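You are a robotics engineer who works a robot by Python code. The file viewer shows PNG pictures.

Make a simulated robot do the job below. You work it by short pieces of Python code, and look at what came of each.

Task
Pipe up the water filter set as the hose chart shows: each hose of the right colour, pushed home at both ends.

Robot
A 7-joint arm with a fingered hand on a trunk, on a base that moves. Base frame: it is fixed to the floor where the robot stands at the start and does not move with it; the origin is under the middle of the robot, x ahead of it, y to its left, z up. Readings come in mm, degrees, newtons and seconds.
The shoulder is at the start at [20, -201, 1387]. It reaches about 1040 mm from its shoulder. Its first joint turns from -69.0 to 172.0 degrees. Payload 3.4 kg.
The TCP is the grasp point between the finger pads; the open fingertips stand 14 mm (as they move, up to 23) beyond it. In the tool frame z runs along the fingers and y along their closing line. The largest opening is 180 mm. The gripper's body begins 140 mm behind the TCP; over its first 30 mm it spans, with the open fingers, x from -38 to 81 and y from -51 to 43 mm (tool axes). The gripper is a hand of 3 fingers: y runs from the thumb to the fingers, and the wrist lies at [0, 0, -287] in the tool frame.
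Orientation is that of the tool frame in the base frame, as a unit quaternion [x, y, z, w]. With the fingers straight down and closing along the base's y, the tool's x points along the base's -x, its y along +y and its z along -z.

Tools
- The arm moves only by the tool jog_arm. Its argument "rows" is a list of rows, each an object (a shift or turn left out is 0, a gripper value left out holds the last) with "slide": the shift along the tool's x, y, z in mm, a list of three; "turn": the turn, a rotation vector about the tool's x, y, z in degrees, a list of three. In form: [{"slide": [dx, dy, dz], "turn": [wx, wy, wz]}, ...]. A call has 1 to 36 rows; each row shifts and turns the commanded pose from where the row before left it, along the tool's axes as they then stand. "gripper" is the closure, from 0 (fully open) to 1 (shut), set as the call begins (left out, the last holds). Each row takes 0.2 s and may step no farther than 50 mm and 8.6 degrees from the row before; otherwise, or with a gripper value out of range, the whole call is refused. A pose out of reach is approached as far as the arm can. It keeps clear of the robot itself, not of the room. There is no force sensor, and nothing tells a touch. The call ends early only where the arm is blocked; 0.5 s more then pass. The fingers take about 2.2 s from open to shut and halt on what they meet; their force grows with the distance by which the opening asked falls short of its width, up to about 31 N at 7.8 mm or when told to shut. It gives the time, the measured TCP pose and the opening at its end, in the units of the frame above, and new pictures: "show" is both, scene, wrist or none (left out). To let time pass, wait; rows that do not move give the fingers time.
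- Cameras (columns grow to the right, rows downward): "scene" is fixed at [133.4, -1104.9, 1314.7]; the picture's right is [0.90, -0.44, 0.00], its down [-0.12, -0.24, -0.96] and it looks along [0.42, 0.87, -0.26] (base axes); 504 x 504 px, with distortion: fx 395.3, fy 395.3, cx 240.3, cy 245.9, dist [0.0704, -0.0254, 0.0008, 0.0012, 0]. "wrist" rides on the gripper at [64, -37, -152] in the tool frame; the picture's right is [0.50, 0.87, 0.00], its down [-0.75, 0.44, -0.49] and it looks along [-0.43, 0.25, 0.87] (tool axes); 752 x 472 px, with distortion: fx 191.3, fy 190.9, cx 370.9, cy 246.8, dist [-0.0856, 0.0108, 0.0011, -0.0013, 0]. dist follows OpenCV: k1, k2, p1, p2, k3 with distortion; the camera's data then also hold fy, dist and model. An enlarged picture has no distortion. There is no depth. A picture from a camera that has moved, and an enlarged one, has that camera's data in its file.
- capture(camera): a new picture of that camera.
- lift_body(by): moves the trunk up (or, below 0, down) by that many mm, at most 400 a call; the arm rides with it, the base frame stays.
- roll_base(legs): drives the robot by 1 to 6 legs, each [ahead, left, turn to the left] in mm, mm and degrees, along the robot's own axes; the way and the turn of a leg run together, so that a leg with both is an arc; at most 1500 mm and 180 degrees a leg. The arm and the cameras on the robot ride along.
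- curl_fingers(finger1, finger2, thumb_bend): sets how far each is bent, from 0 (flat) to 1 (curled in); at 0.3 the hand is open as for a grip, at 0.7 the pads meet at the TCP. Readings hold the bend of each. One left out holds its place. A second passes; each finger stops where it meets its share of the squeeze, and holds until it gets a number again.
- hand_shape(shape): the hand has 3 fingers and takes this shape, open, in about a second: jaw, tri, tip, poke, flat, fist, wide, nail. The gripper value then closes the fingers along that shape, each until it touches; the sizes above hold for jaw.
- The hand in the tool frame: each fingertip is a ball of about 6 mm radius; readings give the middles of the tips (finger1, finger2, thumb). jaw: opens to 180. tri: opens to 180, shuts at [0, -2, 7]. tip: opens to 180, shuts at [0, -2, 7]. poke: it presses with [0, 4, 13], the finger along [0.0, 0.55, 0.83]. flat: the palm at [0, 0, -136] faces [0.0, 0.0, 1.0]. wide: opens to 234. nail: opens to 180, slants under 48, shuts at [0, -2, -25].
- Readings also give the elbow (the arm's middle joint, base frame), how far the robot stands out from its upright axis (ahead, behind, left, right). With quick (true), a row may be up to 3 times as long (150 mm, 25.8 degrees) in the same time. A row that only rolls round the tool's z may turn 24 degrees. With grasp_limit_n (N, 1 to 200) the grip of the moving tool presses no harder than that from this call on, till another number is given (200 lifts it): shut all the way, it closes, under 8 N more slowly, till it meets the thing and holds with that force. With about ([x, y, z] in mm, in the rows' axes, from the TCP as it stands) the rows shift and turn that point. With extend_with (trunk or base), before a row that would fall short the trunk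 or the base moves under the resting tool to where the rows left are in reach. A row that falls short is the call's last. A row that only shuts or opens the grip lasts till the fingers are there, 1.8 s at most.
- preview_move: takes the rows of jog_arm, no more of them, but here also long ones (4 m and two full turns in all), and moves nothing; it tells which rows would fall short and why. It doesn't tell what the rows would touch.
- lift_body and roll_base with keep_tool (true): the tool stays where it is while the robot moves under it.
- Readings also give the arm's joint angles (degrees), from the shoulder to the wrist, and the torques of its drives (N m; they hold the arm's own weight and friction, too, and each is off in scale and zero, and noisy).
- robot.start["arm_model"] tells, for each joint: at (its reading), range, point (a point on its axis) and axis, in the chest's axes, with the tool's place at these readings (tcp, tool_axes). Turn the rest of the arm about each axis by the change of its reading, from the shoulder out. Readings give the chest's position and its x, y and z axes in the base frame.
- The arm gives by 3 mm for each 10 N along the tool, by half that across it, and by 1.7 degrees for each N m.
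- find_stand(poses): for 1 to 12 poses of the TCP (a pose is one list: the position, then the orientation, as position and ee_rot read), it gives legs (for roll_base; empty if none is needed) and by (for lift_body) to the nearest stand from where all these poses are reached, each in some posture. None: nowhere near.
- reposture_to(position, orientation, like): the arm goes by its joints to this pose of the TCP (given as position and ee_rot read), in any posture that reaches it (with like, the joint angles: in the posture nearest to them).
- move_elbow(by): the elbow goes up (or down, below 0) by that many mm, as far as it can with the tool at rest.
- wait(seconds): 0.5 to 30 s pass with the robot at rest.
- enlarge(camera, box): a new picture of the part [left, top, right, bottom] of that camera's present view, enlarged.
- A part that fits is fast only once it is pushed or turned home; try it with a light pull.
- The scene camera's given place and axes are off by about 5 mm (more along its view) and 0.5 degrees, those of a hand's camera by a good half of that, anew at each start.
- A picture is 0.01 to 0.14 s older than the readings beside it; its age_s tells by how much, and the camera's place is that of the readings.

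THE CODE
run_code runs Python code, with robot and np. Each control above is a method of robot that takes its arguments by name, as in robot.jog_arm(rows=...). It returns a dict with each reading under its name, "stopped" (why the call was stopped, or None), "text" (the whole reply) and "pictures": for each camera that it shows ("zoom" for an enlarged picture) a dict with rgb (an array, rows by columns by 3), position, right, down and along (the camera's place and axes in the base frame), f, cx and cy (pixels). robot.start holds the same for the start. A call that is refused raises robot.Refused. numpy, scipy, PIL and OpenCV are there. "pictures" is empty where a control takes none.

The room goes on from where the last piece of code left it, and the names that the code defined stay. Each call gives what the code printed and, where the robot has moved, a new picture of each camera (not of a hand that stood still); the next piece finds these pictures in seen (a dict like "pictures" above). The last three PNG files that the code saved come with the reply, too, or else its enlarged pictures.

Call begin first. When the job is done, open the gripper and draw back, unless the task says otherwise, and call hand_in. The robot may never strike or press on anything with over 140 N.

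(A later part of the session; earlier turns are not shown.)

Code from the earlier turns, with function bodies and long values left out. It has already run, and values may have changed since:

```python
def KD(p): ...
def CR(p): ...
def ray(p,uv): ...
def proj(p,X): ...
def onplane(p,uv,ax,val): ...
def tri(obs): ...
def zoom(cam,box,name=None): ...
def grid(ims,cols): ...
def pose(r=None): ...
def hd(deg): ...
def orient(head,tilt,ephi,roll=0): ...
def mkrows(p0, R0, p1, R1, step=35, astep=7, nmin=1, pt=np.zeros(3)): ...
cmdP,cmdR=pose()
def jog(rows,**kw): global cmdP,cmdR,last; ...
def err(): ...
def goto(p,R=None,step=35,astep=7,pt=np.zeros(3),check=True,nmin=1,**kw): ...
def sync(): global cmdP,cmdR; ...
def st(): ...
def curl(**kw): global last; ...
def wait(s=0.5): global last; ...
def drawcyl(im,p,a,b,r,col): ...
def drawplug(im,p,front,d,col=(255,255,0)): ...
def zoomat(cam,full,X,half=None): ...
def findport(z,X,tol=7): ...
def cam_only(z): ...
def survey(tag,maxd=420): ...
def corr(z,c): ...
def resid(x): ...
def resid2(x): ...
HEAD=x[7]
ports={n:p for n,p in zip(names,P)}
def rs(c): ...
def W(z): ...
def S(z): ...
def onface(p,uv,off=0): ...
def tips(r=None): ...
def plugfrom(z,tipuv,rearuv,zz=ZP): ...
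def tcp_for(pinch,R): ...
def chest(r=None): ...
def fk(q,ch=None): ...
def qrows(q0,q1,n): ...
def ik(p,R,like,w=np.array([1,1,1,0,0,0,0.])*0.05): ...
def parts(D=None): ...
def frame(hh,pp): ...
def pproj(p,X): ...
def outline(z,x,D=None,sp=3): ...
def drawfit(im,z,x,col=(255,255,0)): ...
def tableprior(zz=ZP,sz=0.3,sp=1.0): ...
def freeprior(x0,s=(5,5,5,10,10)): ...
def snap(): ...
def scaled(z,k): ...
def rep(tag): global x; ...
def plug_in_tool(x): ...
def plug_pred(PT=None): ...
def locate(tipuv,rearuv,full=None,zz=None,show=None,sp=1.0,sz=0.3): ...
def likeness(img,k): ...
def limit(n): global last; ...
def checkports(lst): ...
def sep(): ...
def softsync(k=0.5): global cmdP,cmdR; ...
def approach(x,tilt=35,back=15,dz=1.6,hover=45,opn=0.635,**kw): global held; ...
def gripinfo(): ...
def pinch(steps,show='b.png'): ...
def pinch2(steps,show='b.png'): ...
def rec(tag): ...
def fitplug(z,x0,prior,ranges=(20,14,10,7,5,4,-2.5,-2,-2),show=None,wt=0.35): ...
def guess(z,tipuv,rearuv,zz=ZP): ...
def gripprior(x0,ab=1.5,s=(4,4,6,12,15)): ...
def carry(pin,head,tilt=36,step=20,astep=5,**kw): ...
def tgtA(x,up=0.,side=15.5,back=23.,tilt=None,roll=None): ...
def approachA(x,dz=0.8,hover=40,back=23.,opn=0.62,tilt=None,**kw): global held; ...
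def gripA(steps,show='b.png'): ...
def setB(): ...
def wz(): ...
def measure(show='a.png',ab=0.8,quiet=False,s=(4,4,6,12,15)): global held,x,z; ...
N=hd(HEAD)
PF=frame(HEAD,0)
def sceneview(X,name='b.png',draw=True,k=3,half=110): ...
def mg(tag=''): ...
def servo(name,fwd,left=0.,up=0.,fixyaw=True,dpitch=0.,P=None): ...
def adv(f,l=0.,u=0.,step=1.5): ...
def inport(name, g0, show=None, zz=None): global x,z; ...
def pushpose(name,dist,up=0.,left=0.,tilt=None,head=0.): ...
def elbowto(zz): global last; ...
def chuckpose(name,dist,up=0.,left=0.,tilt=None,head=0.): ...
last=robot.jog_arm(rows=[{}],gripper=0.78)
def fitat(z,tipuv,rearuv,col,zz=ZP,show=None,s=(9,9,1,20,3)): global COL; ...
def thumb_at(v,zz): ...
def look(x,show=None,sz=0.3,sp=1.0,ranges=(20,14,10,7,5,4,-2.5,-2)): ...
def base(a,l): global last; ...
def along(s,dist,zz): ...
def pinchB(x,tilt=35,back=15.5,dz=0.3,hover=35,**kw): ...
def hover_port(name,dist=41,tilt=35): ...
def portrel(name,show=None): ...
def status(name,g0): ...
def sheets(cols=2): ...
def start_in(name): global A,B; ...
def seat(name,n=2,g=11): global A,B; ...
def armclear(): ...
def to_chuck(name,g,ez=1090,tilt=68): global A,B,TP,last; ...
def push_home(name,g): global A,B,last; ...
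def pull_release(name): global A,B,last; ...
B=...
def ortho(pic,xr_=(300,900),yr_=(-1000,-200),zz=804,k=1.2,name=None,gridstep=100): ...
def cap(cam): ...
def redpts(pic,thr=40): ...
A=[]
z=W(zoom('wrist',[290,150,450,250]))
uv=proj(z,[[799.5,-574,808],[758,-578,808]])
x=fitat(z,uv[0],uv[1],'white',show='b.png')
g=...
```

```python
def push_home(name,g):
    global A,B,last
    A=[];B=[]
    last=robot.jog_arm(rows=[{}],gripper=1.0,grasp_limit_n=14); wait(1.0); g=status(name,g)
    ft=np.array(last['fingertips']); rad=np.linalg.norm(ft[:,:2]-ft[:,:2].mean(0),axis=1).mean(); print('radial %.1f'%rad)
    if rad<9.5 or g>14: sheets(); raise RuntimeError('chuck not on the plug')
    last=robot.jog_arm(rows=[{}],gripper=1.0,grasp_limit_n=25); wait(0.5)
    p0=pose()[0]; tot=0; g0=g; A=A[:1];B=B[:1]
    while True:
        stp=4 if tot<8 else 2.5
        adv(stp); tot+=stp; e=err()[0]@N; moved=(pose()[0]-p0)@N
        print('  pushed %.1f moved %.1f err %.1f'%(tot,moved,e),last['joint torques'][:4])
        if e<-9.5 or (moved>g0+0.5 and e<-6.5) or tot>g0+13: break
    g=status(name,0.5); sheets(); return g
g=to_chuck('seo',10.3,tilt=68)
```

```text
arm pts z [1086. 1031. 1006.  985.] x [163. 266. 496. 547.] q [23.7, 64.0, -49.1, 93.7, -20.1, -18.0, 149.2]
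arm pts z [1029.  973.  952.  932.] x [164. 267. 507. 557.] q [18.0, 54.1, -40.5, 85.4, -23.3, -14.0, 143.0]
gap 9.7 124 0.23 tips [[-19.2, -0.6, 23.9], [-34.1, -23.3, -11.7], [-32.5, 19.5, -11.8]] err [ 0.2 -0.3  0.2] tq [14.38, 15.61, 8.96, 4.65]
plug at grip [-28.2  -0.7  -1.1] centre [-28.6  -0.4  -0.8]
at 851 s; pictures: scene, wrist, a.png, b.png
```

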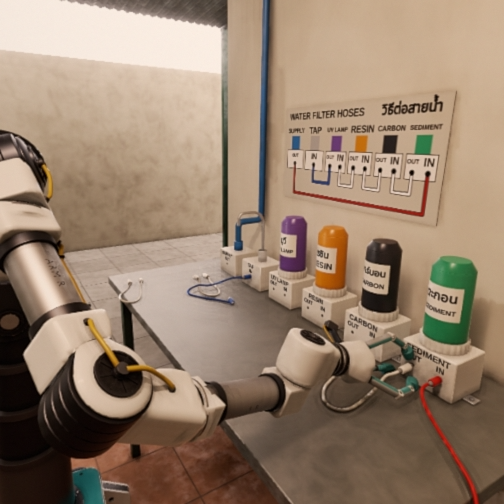

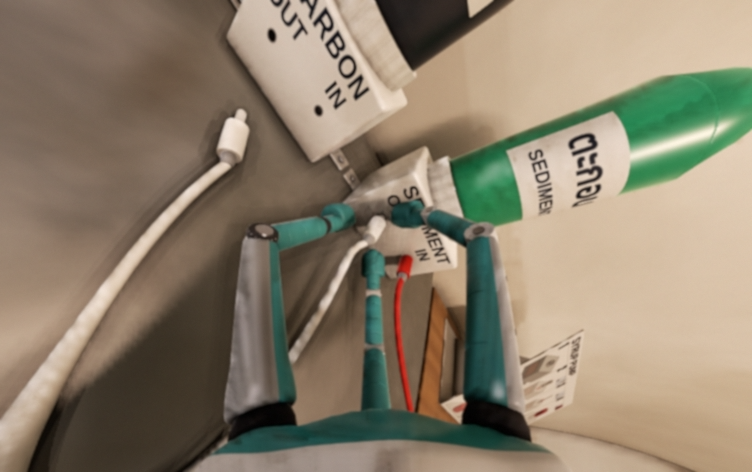

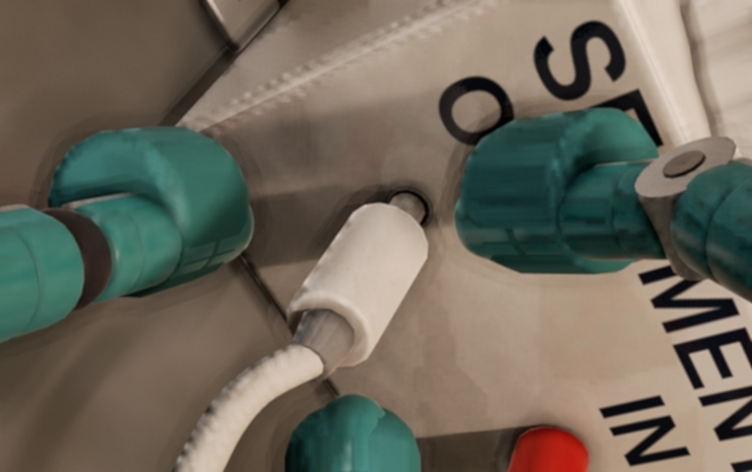

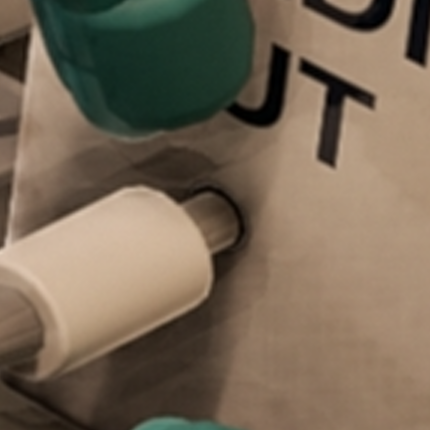

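```python
g=push_home('seo',10.0)
```

```text
gap 10.3 41 0.35 tips [[-24.4, -0.1, 9.4], [-30.3, -12.9, -7.2], [-28.8, 8.5, -5.2]] err [ 1.5  0.2 -0.4] tq [13.83, 15.25, 8.42, 4.03]
radial 11.7
  pushed 4.0 moved 2.0 err -0.4 [13.54, 14.24, 8.48, 2.93]
  pushed 8.0 moved 3.8 err -2.6 [13.78, 13.93, 8.45, 3.41]
  pushed 10.5 moved 6.3 err -2.6 [15.44, 13.29, 8.66, 3.28]
  pushed 13.0 moved 7.0 err -4.4 [15.67, 12.15, 8.65, 3.11]
  pushed 15.5 moved 10.3 err -3.6 [15.86, 13.42, 8.61, 3.18]
  pushed 18.0 moved 11.3 err -5.1 [16.66, 13.29, 8.89, 2.7]
  pushed 20.5 moved 12.1 err -6.8 [17.77, 11.83, 9.97, 2.83]
gap -2.0 30 0.12 tips [[-13.3, -0.6, 10.0], [-18.5, -11.4, -4.3], [-18.4, 7.7, -3.3]] err [-6.8  0.6  1.5] tq [17.77, 11.83, 9.97, 2.83]
at 865 s; pictures: scene, wrist, a.png, b.png
```

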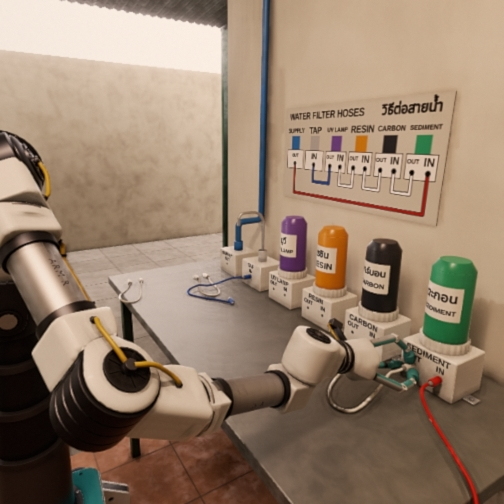

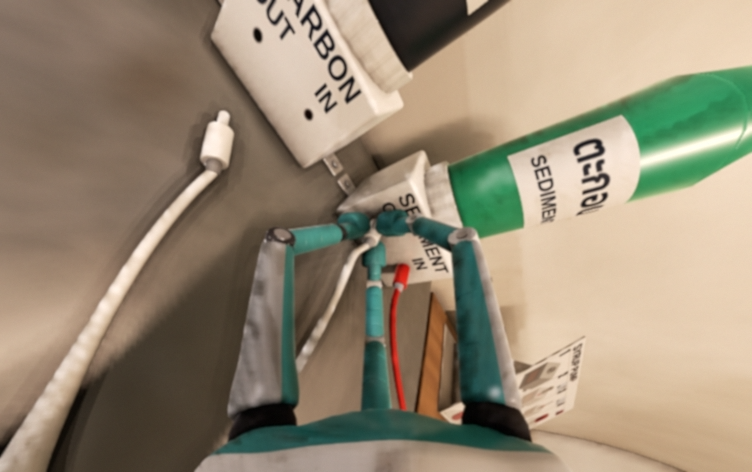

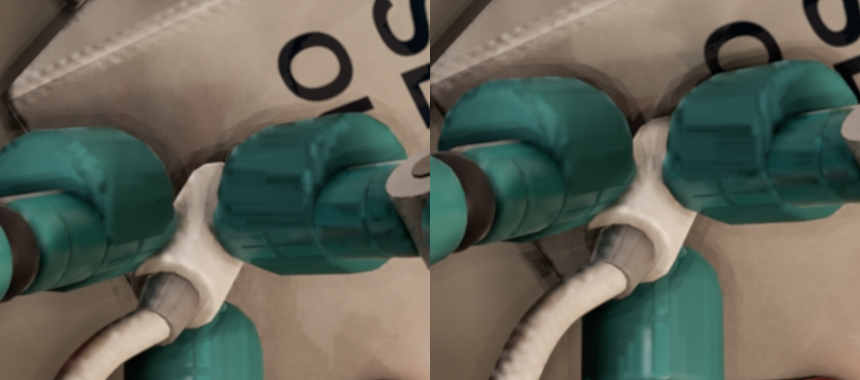

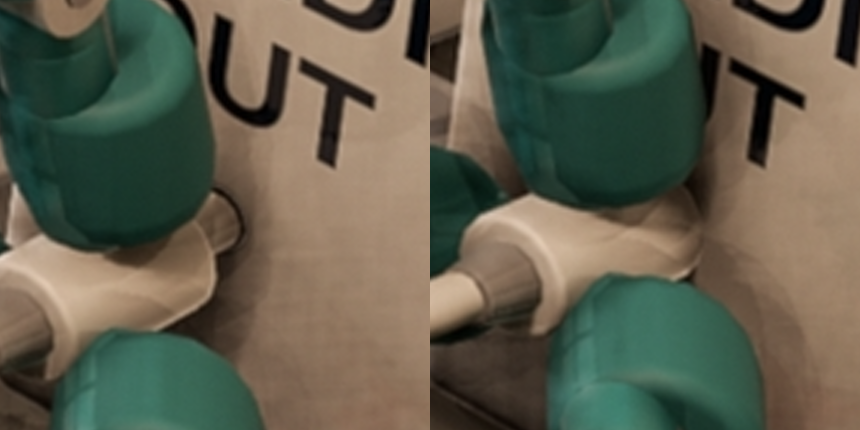

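```python
print(pull_release('seo'))
sync(); goto([715,-520,930],orient(HEAD,45,30)); goto([700,-470,920],orient(HEAD+10,35,30)); setB(); st()
carry([705,-465,870],20,35); wait()
z=W(zoom('wrist',[290,150,450,250],'c.png'))
```

```text
gap -0.6 32 0.09 tips [[-14.9, -0.0, 10.8], [-19.7, -12.2, -3.4], [-20.7, 7.3, -3.8]] err [0.5 0.2 1. ] tq [10.88, 14.81, 7.16, 2.48]
gap -1.3 116 0.16 tips [[-9.2, 0.1, 21.3], [-22.6, -22.5, -13.6], [-23.2, 21.8, -13.1]] err [ 0.9  0.8 -1.1] tq [14.56, 14.68, 8.98, 4.55]
(np.float64(-0.6310714937440118), np.float64(-1.269957768037583))
[1.0, 0.63, 0.63]
t 883.0 pos [698.9, -469.0, 920.3] err [-1.1  1.   0.3] [ 0.05  0.04 -0.08] q [62.2, 66.6, -73.5, 116.1, 52.8, -57.1, 100.6] elb [231.8, -712.9, 1168.4]
at 885 s; pictures: scene, wrist, a.png, b.png, c.png
```

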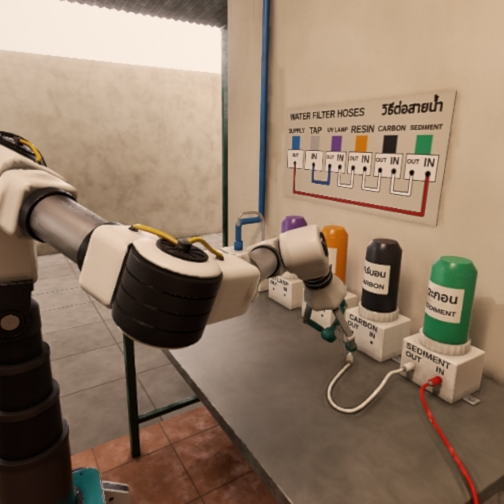

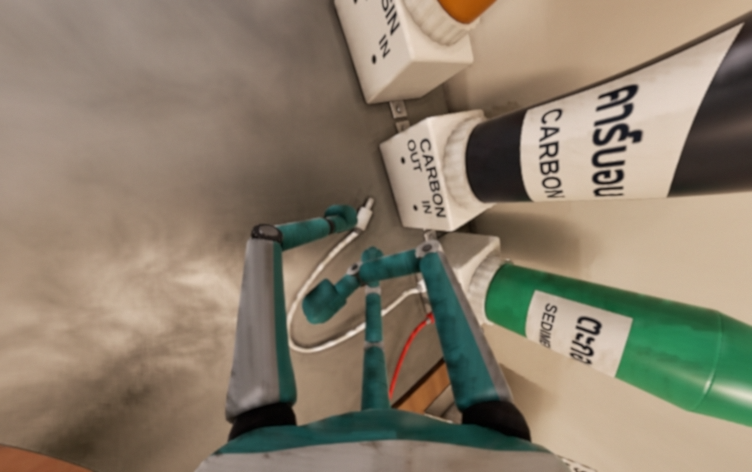

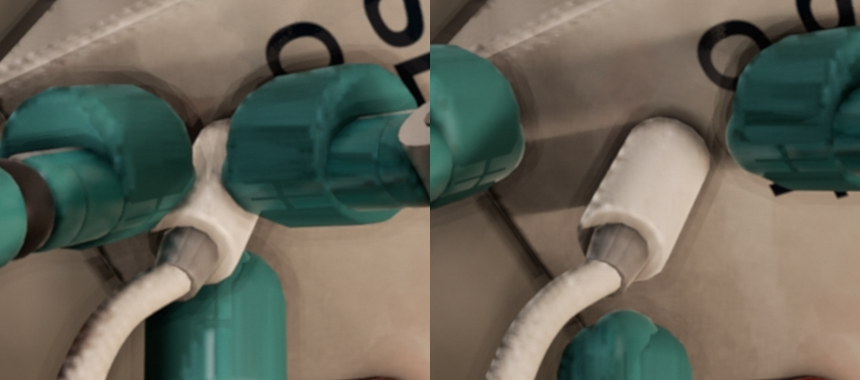

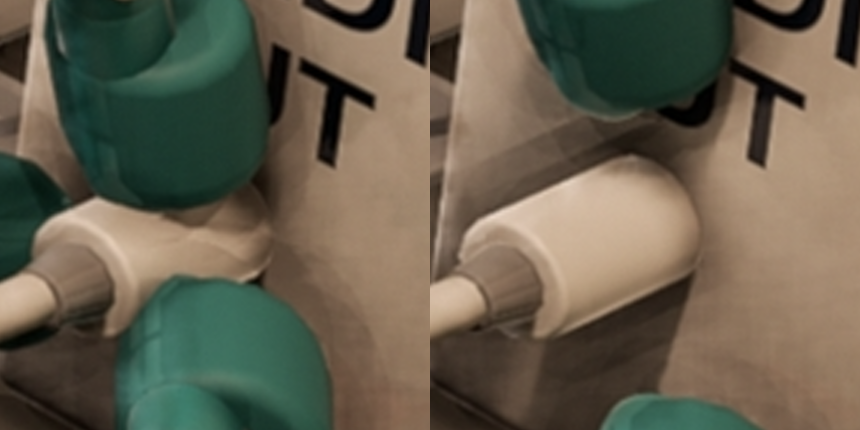

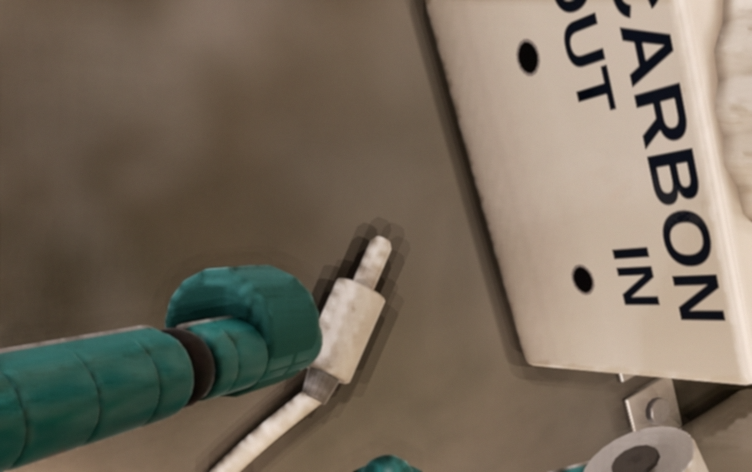

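```python
x=fitat(z,(383,238),(327,372),'white',show='b.png'); x[2]=808; x[4]=0.5
pinchB(x)
carry(ports['cai']-55*N+[0,0,-18],20,35,step=6,astep=3); mg()
carry(ports['cai']-48*N+[0,0,-10],HEAD,35,step=6,astep=3); mg()
hover_port('cai'); portrel('cai')
```

```text
white [ 743.14 -449.35  808.12   46.98   -0.23] {'n': 89, 'of': 109, 'med': 0.14}
look [ 744.26 -448.87  808.09   47.11    0.41] {'n': 168, 'of': 174, 'med': 0.25}
look [ 744.04 -448.49  808.13   47.24    0.34] {'n': 178, 'of': 183, 'med': 0.09}
look [ 741.19 -447.03  808.16   49.      0.17] {'n': 164, 'of': 187, 'med': 0.12}
tips in plug frame [[-14.9, -17.0, 1.1], [-14.3, 13.7, 0.6]]
t 892.9 pos [734.7, -457.3, 820.0] err [-0.36  0.92  1.13] [-0.01 -0.06 -0.13] q [62.0, 57.6, -75.6, 90.5, 85.6, -45.1, 39.7] elb [275.2, -680.0, 1142.7]
lifted t 898.2 plug [ 745.14 -446.95  814.57   51.8     1.02] {'n': 119, 'of': 188, 'med': 0.21} tool [ 5.72  2.3  17.18] tilt 34.4 az 24.3
  back 15.0 above 1.0 side -1.4 sep 23.6
 t 900.7 plug [ 758.09 -459.67  824.26   26.14    3.06] {'n': 121, 'of': 190, 'med': 0.19} tool [ 6.6   2.22 16.85] tilt 31.9 az 22.8
  back 15.5 above 0.9 side -1.5 sep 23.6
 t 902.2 plug [ 766.75 -461.31  832.31   12.39    4.86] {'n': 125, 'of': 192, 'med': 0.2} tool [ 9.33  1.66 17.76] tilt 30.0 az 21.6
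  back 18.0 above 1.0 side -2.7 sep 23.6
hover t 903.5 plug [ 772.54 -461.69  841.99   13.42   10.86] {'n': 119, 'of': 196, 'med': 0.22} tool [ 7.8   2.65 15.36] tilt 23.9 az 21.1
  back 15.8 above 1.2 side -1.1 sep 23.6
port seen [-0.48  0.13  0.  ] tip rel (fwd,left,up) [-7.11  3.56  4.51] yaw 8.0 pitch 10.9
 t 906.4 plug [ 773.98 -461.42  837.6     6.86   14.54] {'n': 119, 'of': 198, 'med': 0.17} tool [ 8.48  0.72 14.82] tilt 20.0 az 20.0
  back 15.3 above 1.5 side -2.4 sep 22.5
port seen [-0.97  0.61  0.  ] tip rel (fwd,left,up) [-5.23  1.4   1.13] yaw 1.5 pitch 14.5
at 907 s; pictures: scene, wrist, b.png, a.png
```

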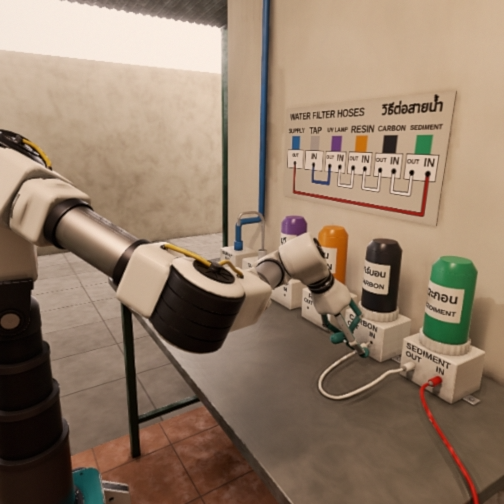

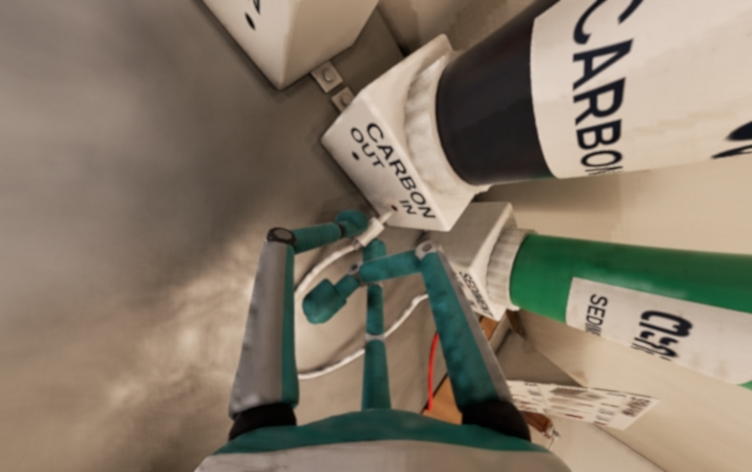

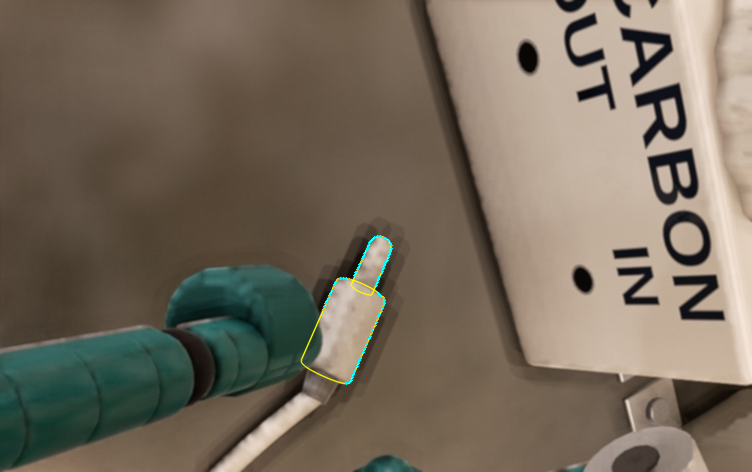

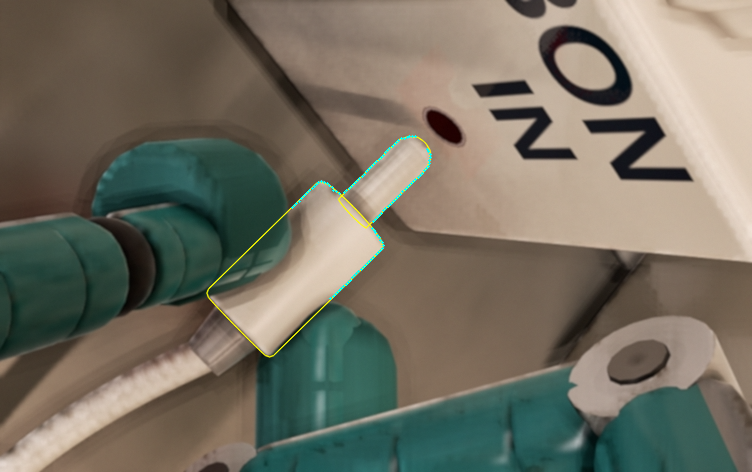

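```python
g=start_in('cai')
```

```text
port seen [-0.97  0.61  0.  ] tip rel (fwd,left,up) [-5.23  1.4   1.13] yaw 1.5 pitch 14.5
few edges
gap 18.4 17 0.39 tips [[-32.3, -7.4, -1.9], [-30.6, 8.8, -3.0]] err [ 0.3 -0.3  1.9] tq [19.93, 6.47, 10.21, 3.06]
few edges
few edges
gap 19.0 19 0.62 tips [[-30.7, -7.6, -1.3], [-29.0, 8.5, -2.4]] err [-1.1 -0.5  0.9] tq [20.49, 5.84, 10.32, 3.14]
few edges
few edges
few edges
gap 14.5 13 9 tips [[-27.6, -8.4, 2.0], [-25.9, 7.7, 0.9]] err [-0.4 -1.3  1.2] tq [20.36, 6.07, 10.28, 3.1]
few edges
few edges
few edges
gap 13.0 11 9 tips [[-25.8, -8.0, 2.1], [-24.1, 8.2, 1.0]] err [-1.2 -0.9 -0.9] tq [20.3, 6.12, 10.32, 3.09]
at 913 s; pictures: scene, wrist, a.png, b.png
```

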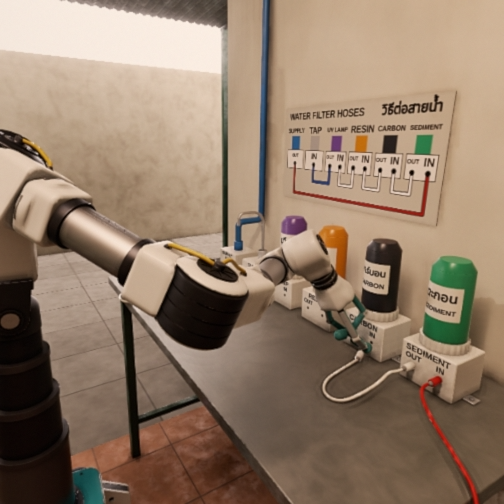

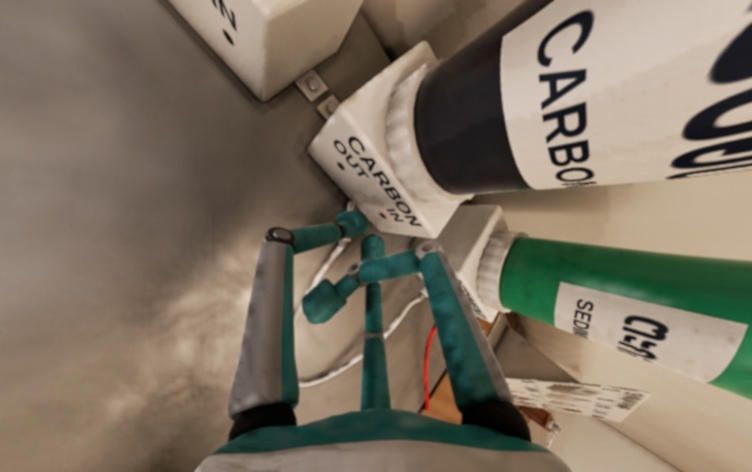

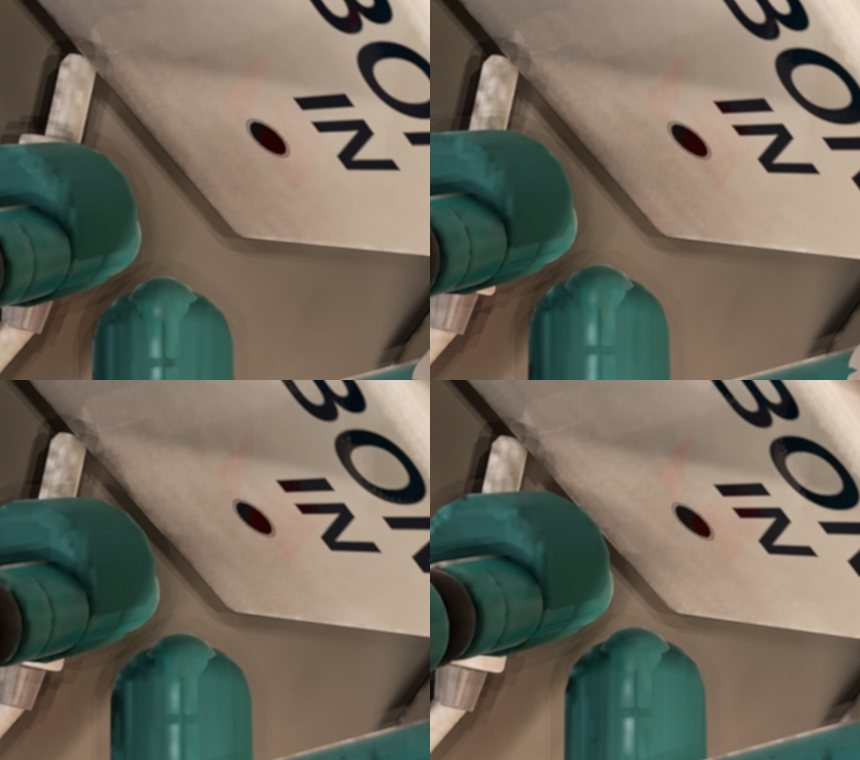

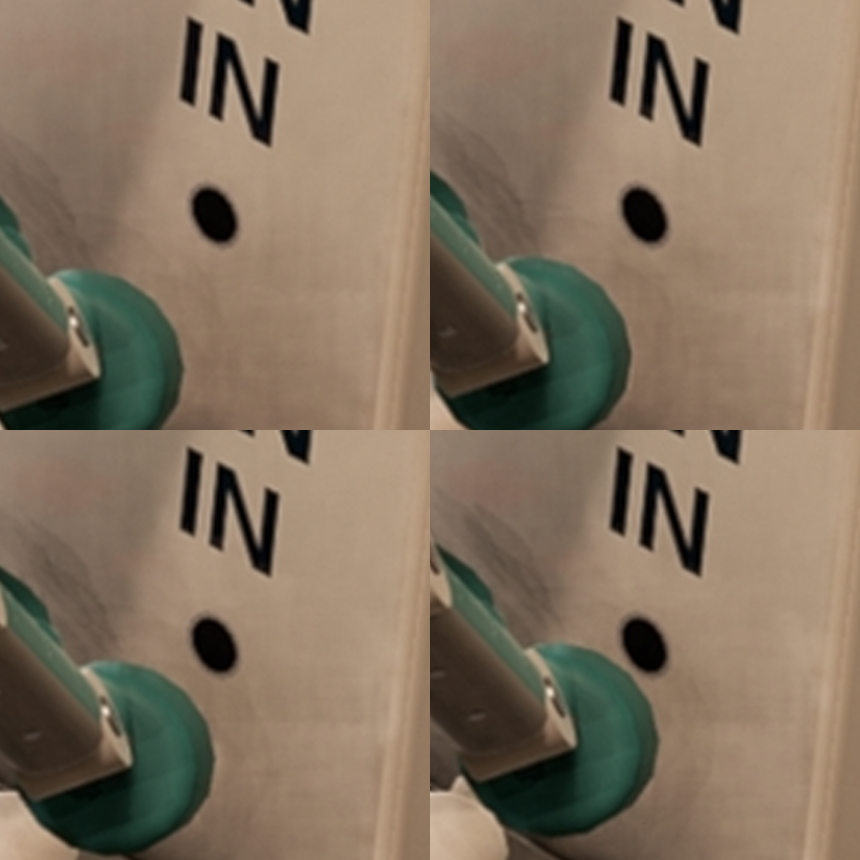

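```python
adv(-15,0,15,step=6); limit(200); curl(finger2=0.635,thumb_bend=0.635)
carry([725,-465,865],25,35,step=15); wait()
z=W(zoom('wrist',[290,150,450,250],'a.png'))
```

```text
at 918 s; pictures: scene, wrist, a.png
```

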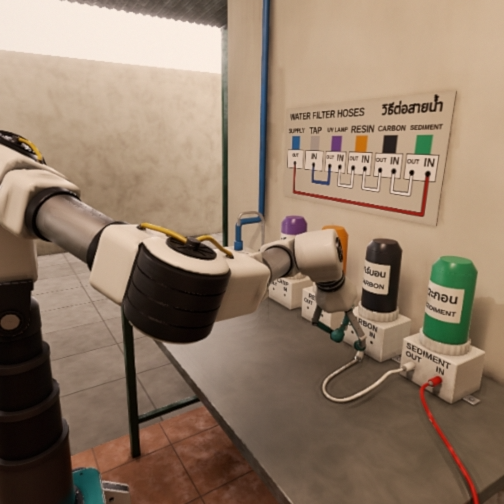

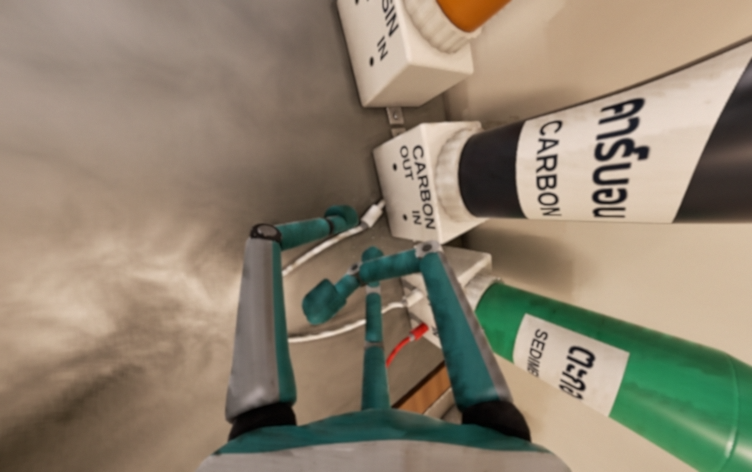

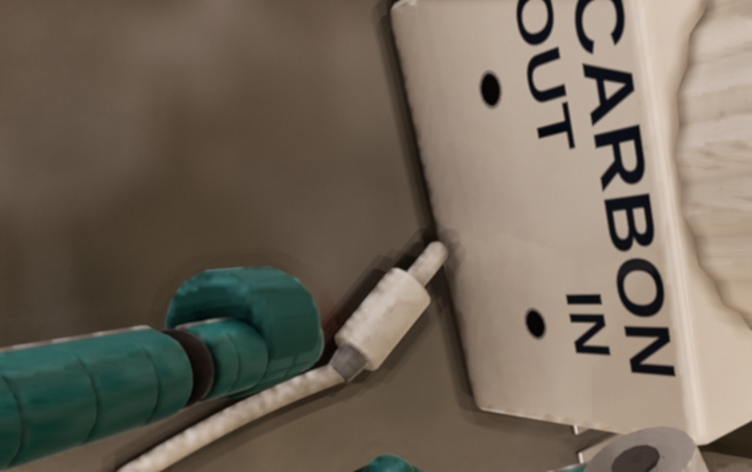

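```python
def pinchB(x,tilt=35,back=15.5,dz=0.3,hover=35,want=-0.2,**kw):
    x=approach(x,hover=hover,tilt=tilt,back=back,dz=dz,**kw); limit(6)
    curl(finger2=0.662,thumb_bend=0.662); wait()
    for i in range(3):
        T=(tips()[1:]-x[:3])@frame(x[3],0); zt=tips()[1:,2]; print('  tips',T.round(1).tolist(),'z',zt.round(1),'errz %.1f'%err()[0][2])
        d=zt.mean()-(808+want)
        if d<0.3 or err()[0][2]>1.6: break
        goto(cmdP+[0,0,-min(d,1.0)],check=False); wait()
    curl(finger2=0.67,thumb_bend=0.67); curl(finger2=0.68,thumb_bend=0.677); wait(0.5); measure(None,quiet=True)
    curl(finger2=0.69,thumb_bend=0.68); wait(0.5); measure(None,quiet=True); goto(cmdP+[0,0,6],check=False,step=3); mg('lifted')
x=fitat(z,(442,244),(353,358),'white',show='b.png'); x[2]=808; x[4]=0.5
pinchB(x,back=16.5)
```

```text
white [ 779.23 -446.5   808.16   35.23   -0.56] {'n': 103, 'of': 103, 'med': 0.19}
look [ 778.66 -446.91  808.07   35.47    0.25] {'n': 169, 'of': 175, 'med': 0.21}
look [ 778.64 -447.75  808.1    35.4     0.17] {'n': 178, 'of': 183, 'med': 0.11}
look [ 779.89 -447.17  808.18   36.39    0.17] {'n': 152, 'of': 182, 'med': 0.28}
tips in plug frame [[-19.4, -13.7, 0.7], [-17.7, 14.7, 0.0]]
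t 926.8 pos [766.6, -456.5, 819.7] err [-0.43 -0.49  0.87] [ 0.01 -0.04 -0.09] q [61.7, 54.5, -76.7, 89.8, 72.7, -43.2, 59.6] elb [288.0, -666.8, 1138.3]
  tips [[-17.4, -12.5, 0.7], [-17.9, 14.3, 0.8]] z [808.8 809. ] errz 0.2
  tips [[-17.1, -13.0, 0.7], [-16.0, 13.5, -0.4]] z [808.8 807.8] errz 1.2
  tips [[-16.3, -11.7, -0.6], [-17.1, 14.6, 1.0]] z [807.6 809.2] errz 1.4
lifted t 938.8 plug [ 779.59 -442.5   809.69   38.66   -0.01] {'n': 125, 'of': 186, 'med': 0.21} tool [ 8.78  1.82 19.22] tilt 35.4 az 26.1
  back 18.8 above 0.4 side -0.5 sep 23.1
at 939 s; pictures: scene, wrist, b.png, a.png
```

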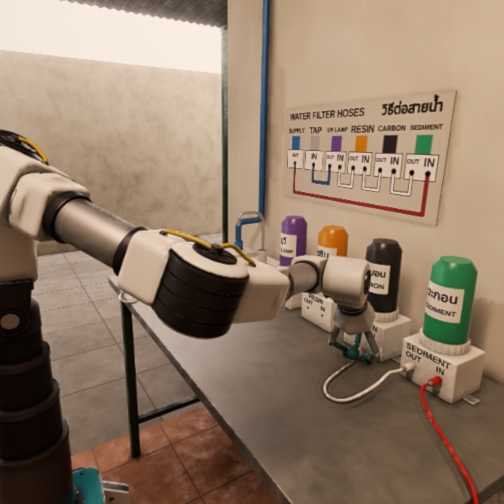

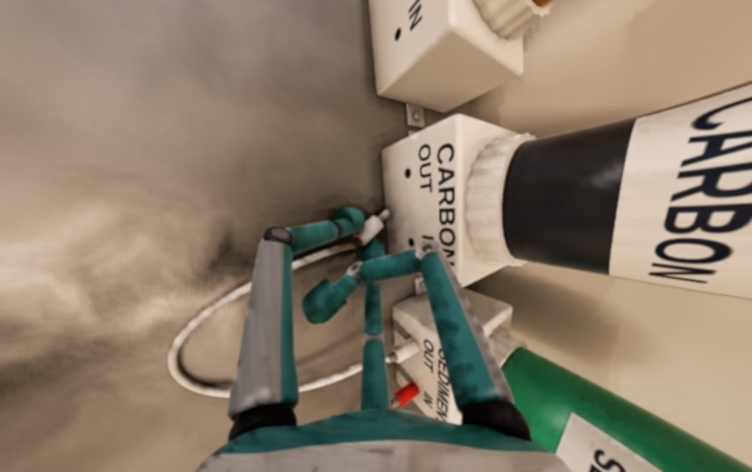

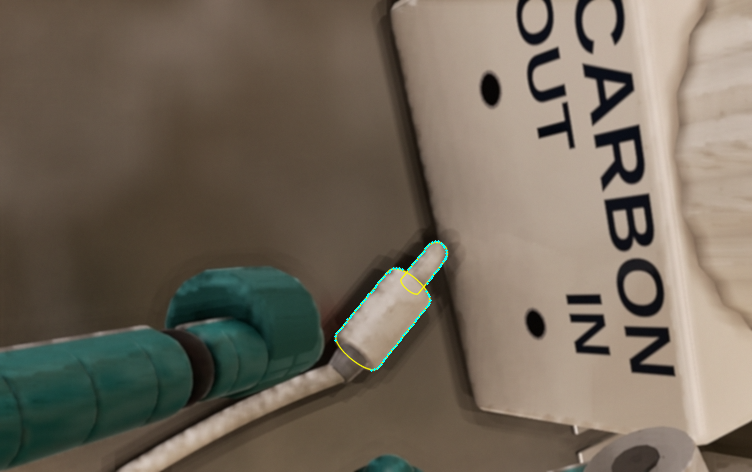

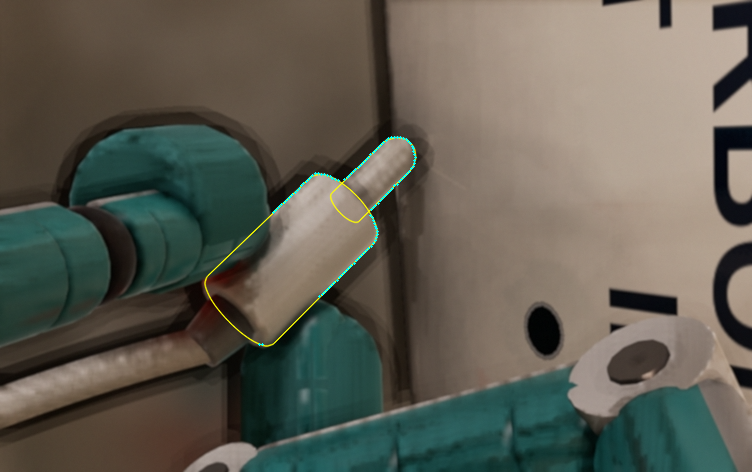

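```python
carry(ports['cai']-52*N+[0,3,-22],25,35,step=6,astep=4,check=False)
carry(ports['cai']-44*N+[0,0,-2],HEAD-4,33,step=7,astep=4,check=False); wait(); mg('hover')
servo('cai',-4); mg(); P,tip=portrel('cai')
```

```text
hover t 942.4 plug [ 770.81 -455.93  840.6    17.36    7.56] {'n': 141, 'of': 200, 'med': 0.15} tool [12.16 -1.84 16.14] tilt 24.1 az 12.3
  back 18.5 above 0.1 side -0.3 sep 24.8
port seen [0.19 0.21 0.  ] tip rel (fwd,left,up) [-9.   10.48  2.2 ] yaw 12.0 pitch 7.6
 t 944.5 plug [ 776.43 -462.37  837.75    7.31    8.2 ] {'n': 144, 'of': 202, 'med': 0.1} tool [11.84 -2.24 15.95] tilt 23.3 az 10.7
  back 17.4 above 0.2 side -0.2 sep 24.5
port seen [-0.03 -0.66  0.  ] tip rel (fwd,left,up) [-3.47  1.63 -0.47] yaw 1.9 pitch 8.2
at 945 s; pictures: scene, wrist, a.png
```

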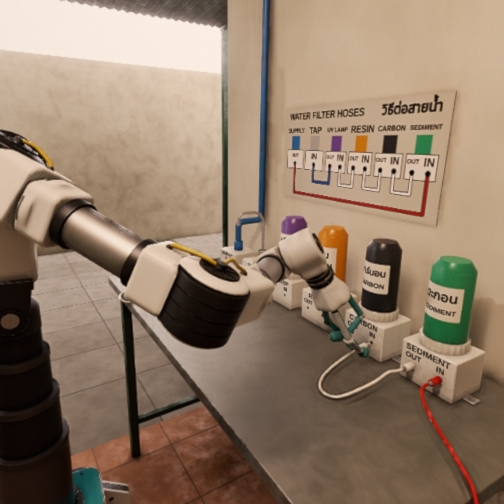

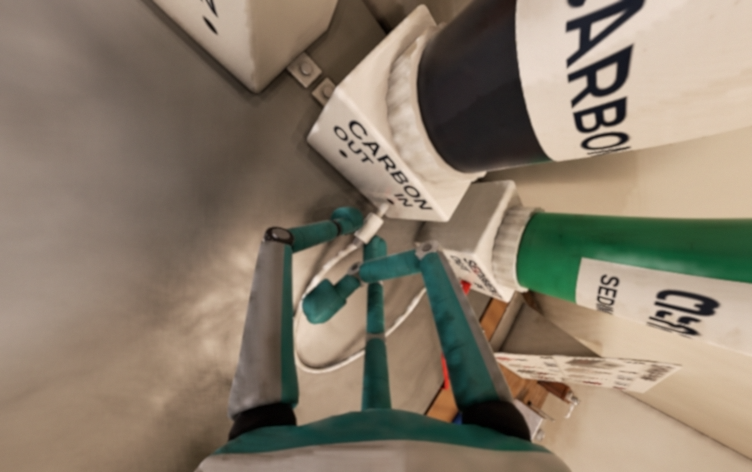

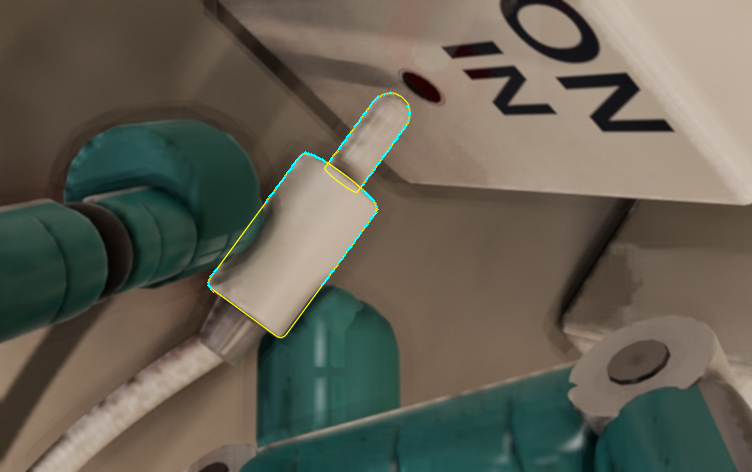

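```python
g=start_in('cai')
```

```text
port seen [-0.03 -0.66  0.  ] tip rel (fwd,left,up) [-3.47  1.63 -0.47] yaw 1.9 pitch 8.2
gap 15.6 72 0.54 tips [[-36.4, -12.6, -1.8], [-33.0, 11.2, -6.5]] err [-0.2  1.1 -0.5] tq [20.98, 5.36, 10.27, 3.2]
gap 13.9 63 0.37 tips [[-34.2, -13.0, -0.7], [-30.8, 10.8, -5.4]] err [-0.9  0.6 -0.2] tq [21.23, 5.52, 10.36, 3.19]
gap 11.4 71 0.48 tips [[-31.1, -12.9, 0.6], [-27.7, 10.9, -4.1]] err [-0.3  0.8 -0.6] tq [21.97, 5.55, 10.71, 3.15]
gap 10.8 75 0.15 tips [[-30.2, -13.7, 2.3], [-25.5, 9.6, -2.1]] err [-0.6 -0.6  0.1] tq [22.88, 4.85, 11.14, 3.1]
at 950 s; pictures: scene, wrist, a.png, b.png
```

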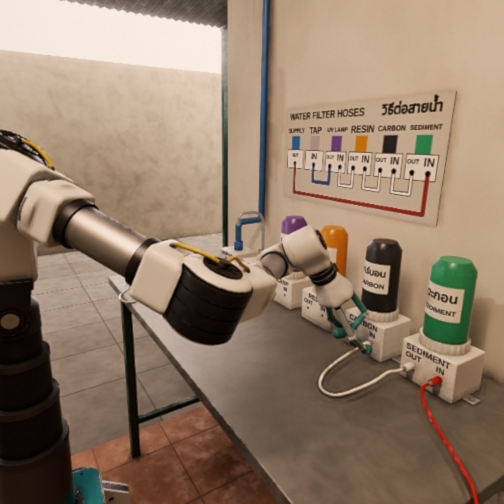

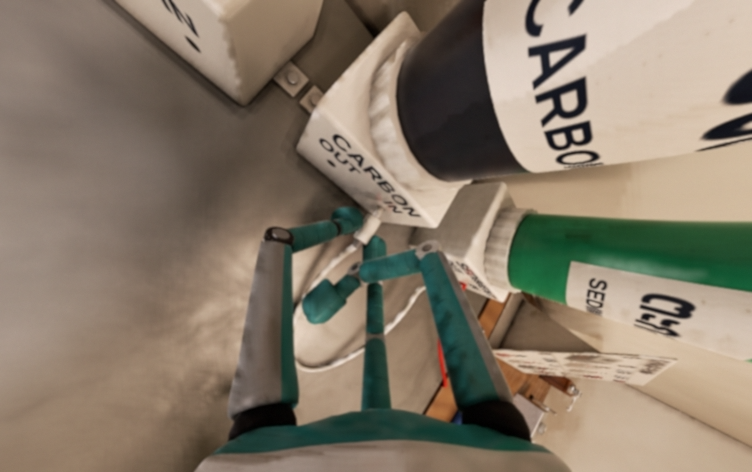

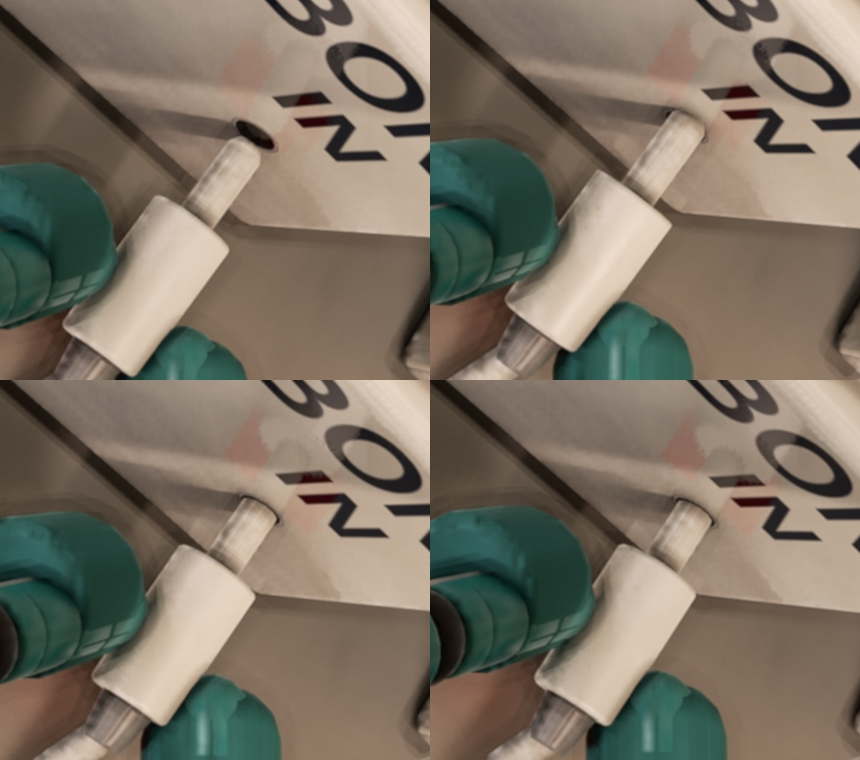

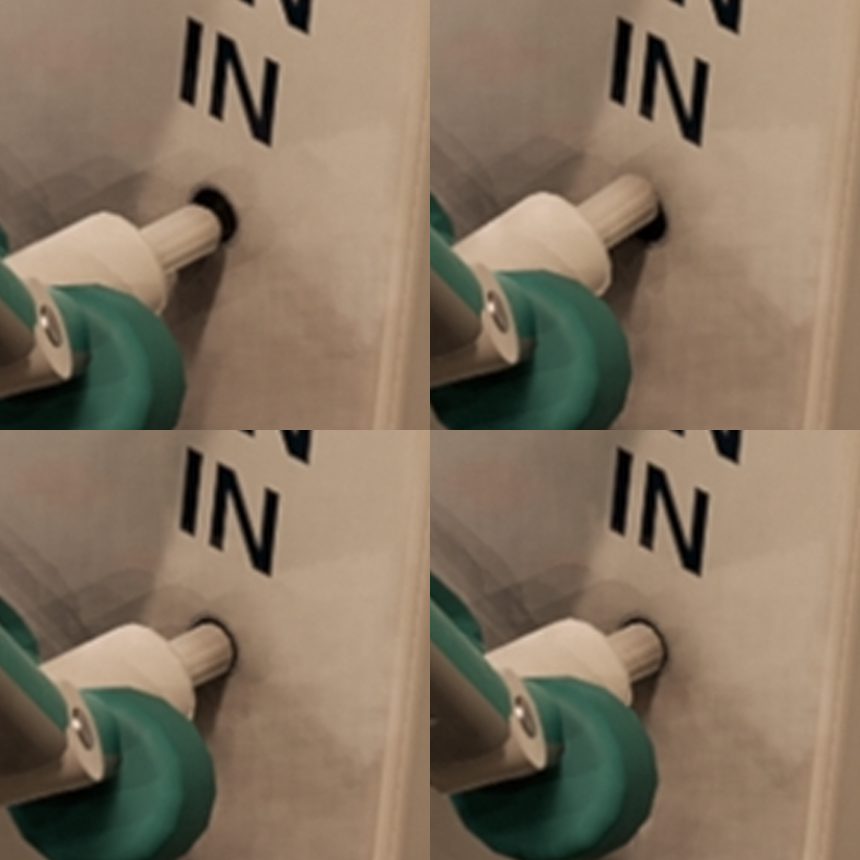

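```python
g=seat('cai',n=1)
if g<12: g=to_chuck('cai',10.3,tilt=68)
```

```text
gap 10.1 61 0.13 tips [[-28.6, -12.3, 2.8], [-23.9, 11.1, -1.6]] err [-1.6  0.9  0.6] tq [22.61, 4.88, 11.07, 3.11]
gap 10.2 118 0.24 tips [[-34.7, -19.1, -1.5], [-23.9, 13.3, -2.2]] err [-0.9 -0.2 -1.1] tq [21.42, 5.65, 10.2, 3.02]
gap 10.2 118 0.25 tips [[-34.7, -19.1, -1.5], [-23.9, 13.3, -2.2]] err [-0.9 -0.2 -1.1] tq [21.47, 5.32, 10.29, 3.02]
arm pts z [1076. 1023. 1005.  985.] x [198. 291. 486. 537.] q [33.1, 59.7, -63.6, 102.7, -21.0, -34.6, 150.9]
arm pts z [1018.  965.  953.  933.] x [187. 284. 497. 548.] q [23.2, 50.9, -51.9, 94.1, -25.9, -28.6, 146.5]
gap 12.4 124 0.71 tips [[-17.5, 0.5, 22.4], [-31.7, -20.0, -13.4], [-31.4, 23.1, -13.2]] err [ 0.9  0.5 -0.2] tq [14.72, 11.5, 8.65, 5.0]
plug at grip [-30.9  -0.8  -1.2] centre [-27.9   0.5  -1.2]
at 967 s; pictures: scene, wrist, a.png, b.png
```

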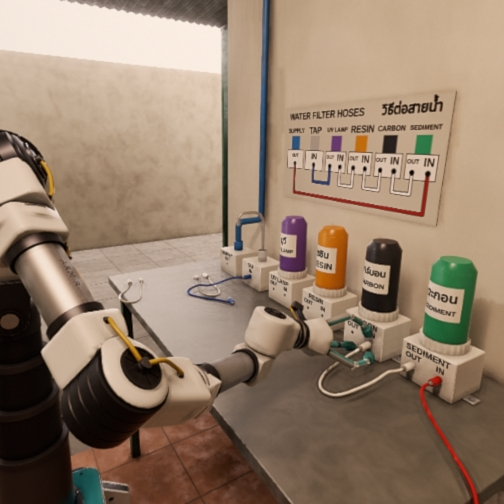

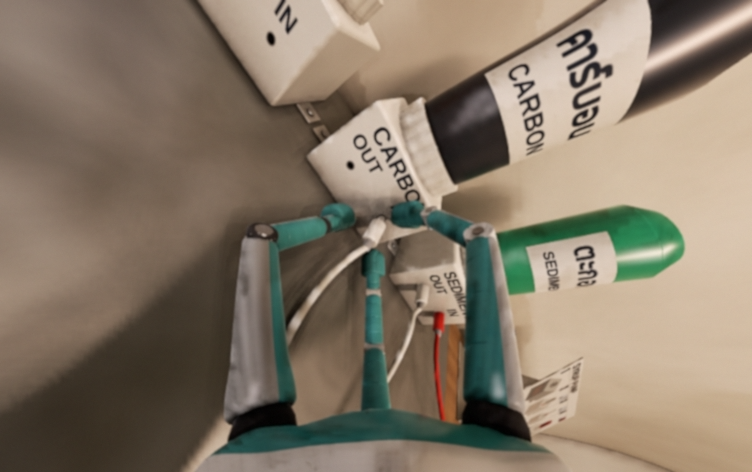

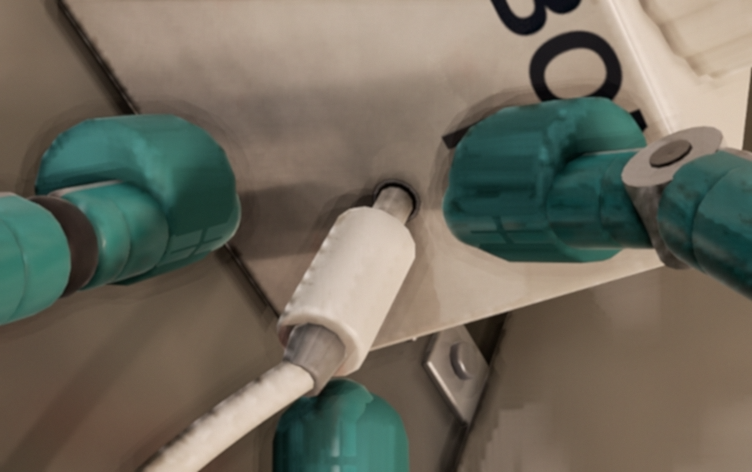

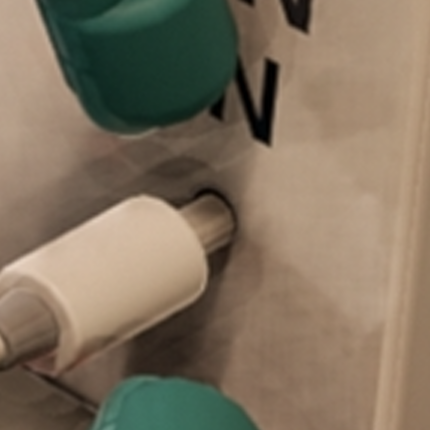

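```python
goto(cmdP+PF@np.array([-1.2,-1.2,-0.8]),check=False)
g=push_home('cai',11.0)
```

```text
gap 14.0 38 0.27 tips [[-25.4, -1.3, 7.6], [-31.5, -14.4, -8.7], [-31.8, 6.9, -6.6]] err [ 0.4 -0.8  0.3] tq [14.16, 11.84, 8.13, 4.62]
radial 11.7
Traceback (most recent call last):
  File "code131", line 2, in <module>
    g=push_home('cai',11.0)
  File "code121", line 6, in push_home
    if rad<9.5 or g>14: sheets(); raise RuntimeError('chuck not on the plug')
                                  ^^^^^^^^^^^^^^^^^^^^^^^^^^^^^^^^^^^^^^^^^^^
RuntimeError: chuck not on the plug
at 970 s; pictures: scene, wrist, a.png, b.png
```

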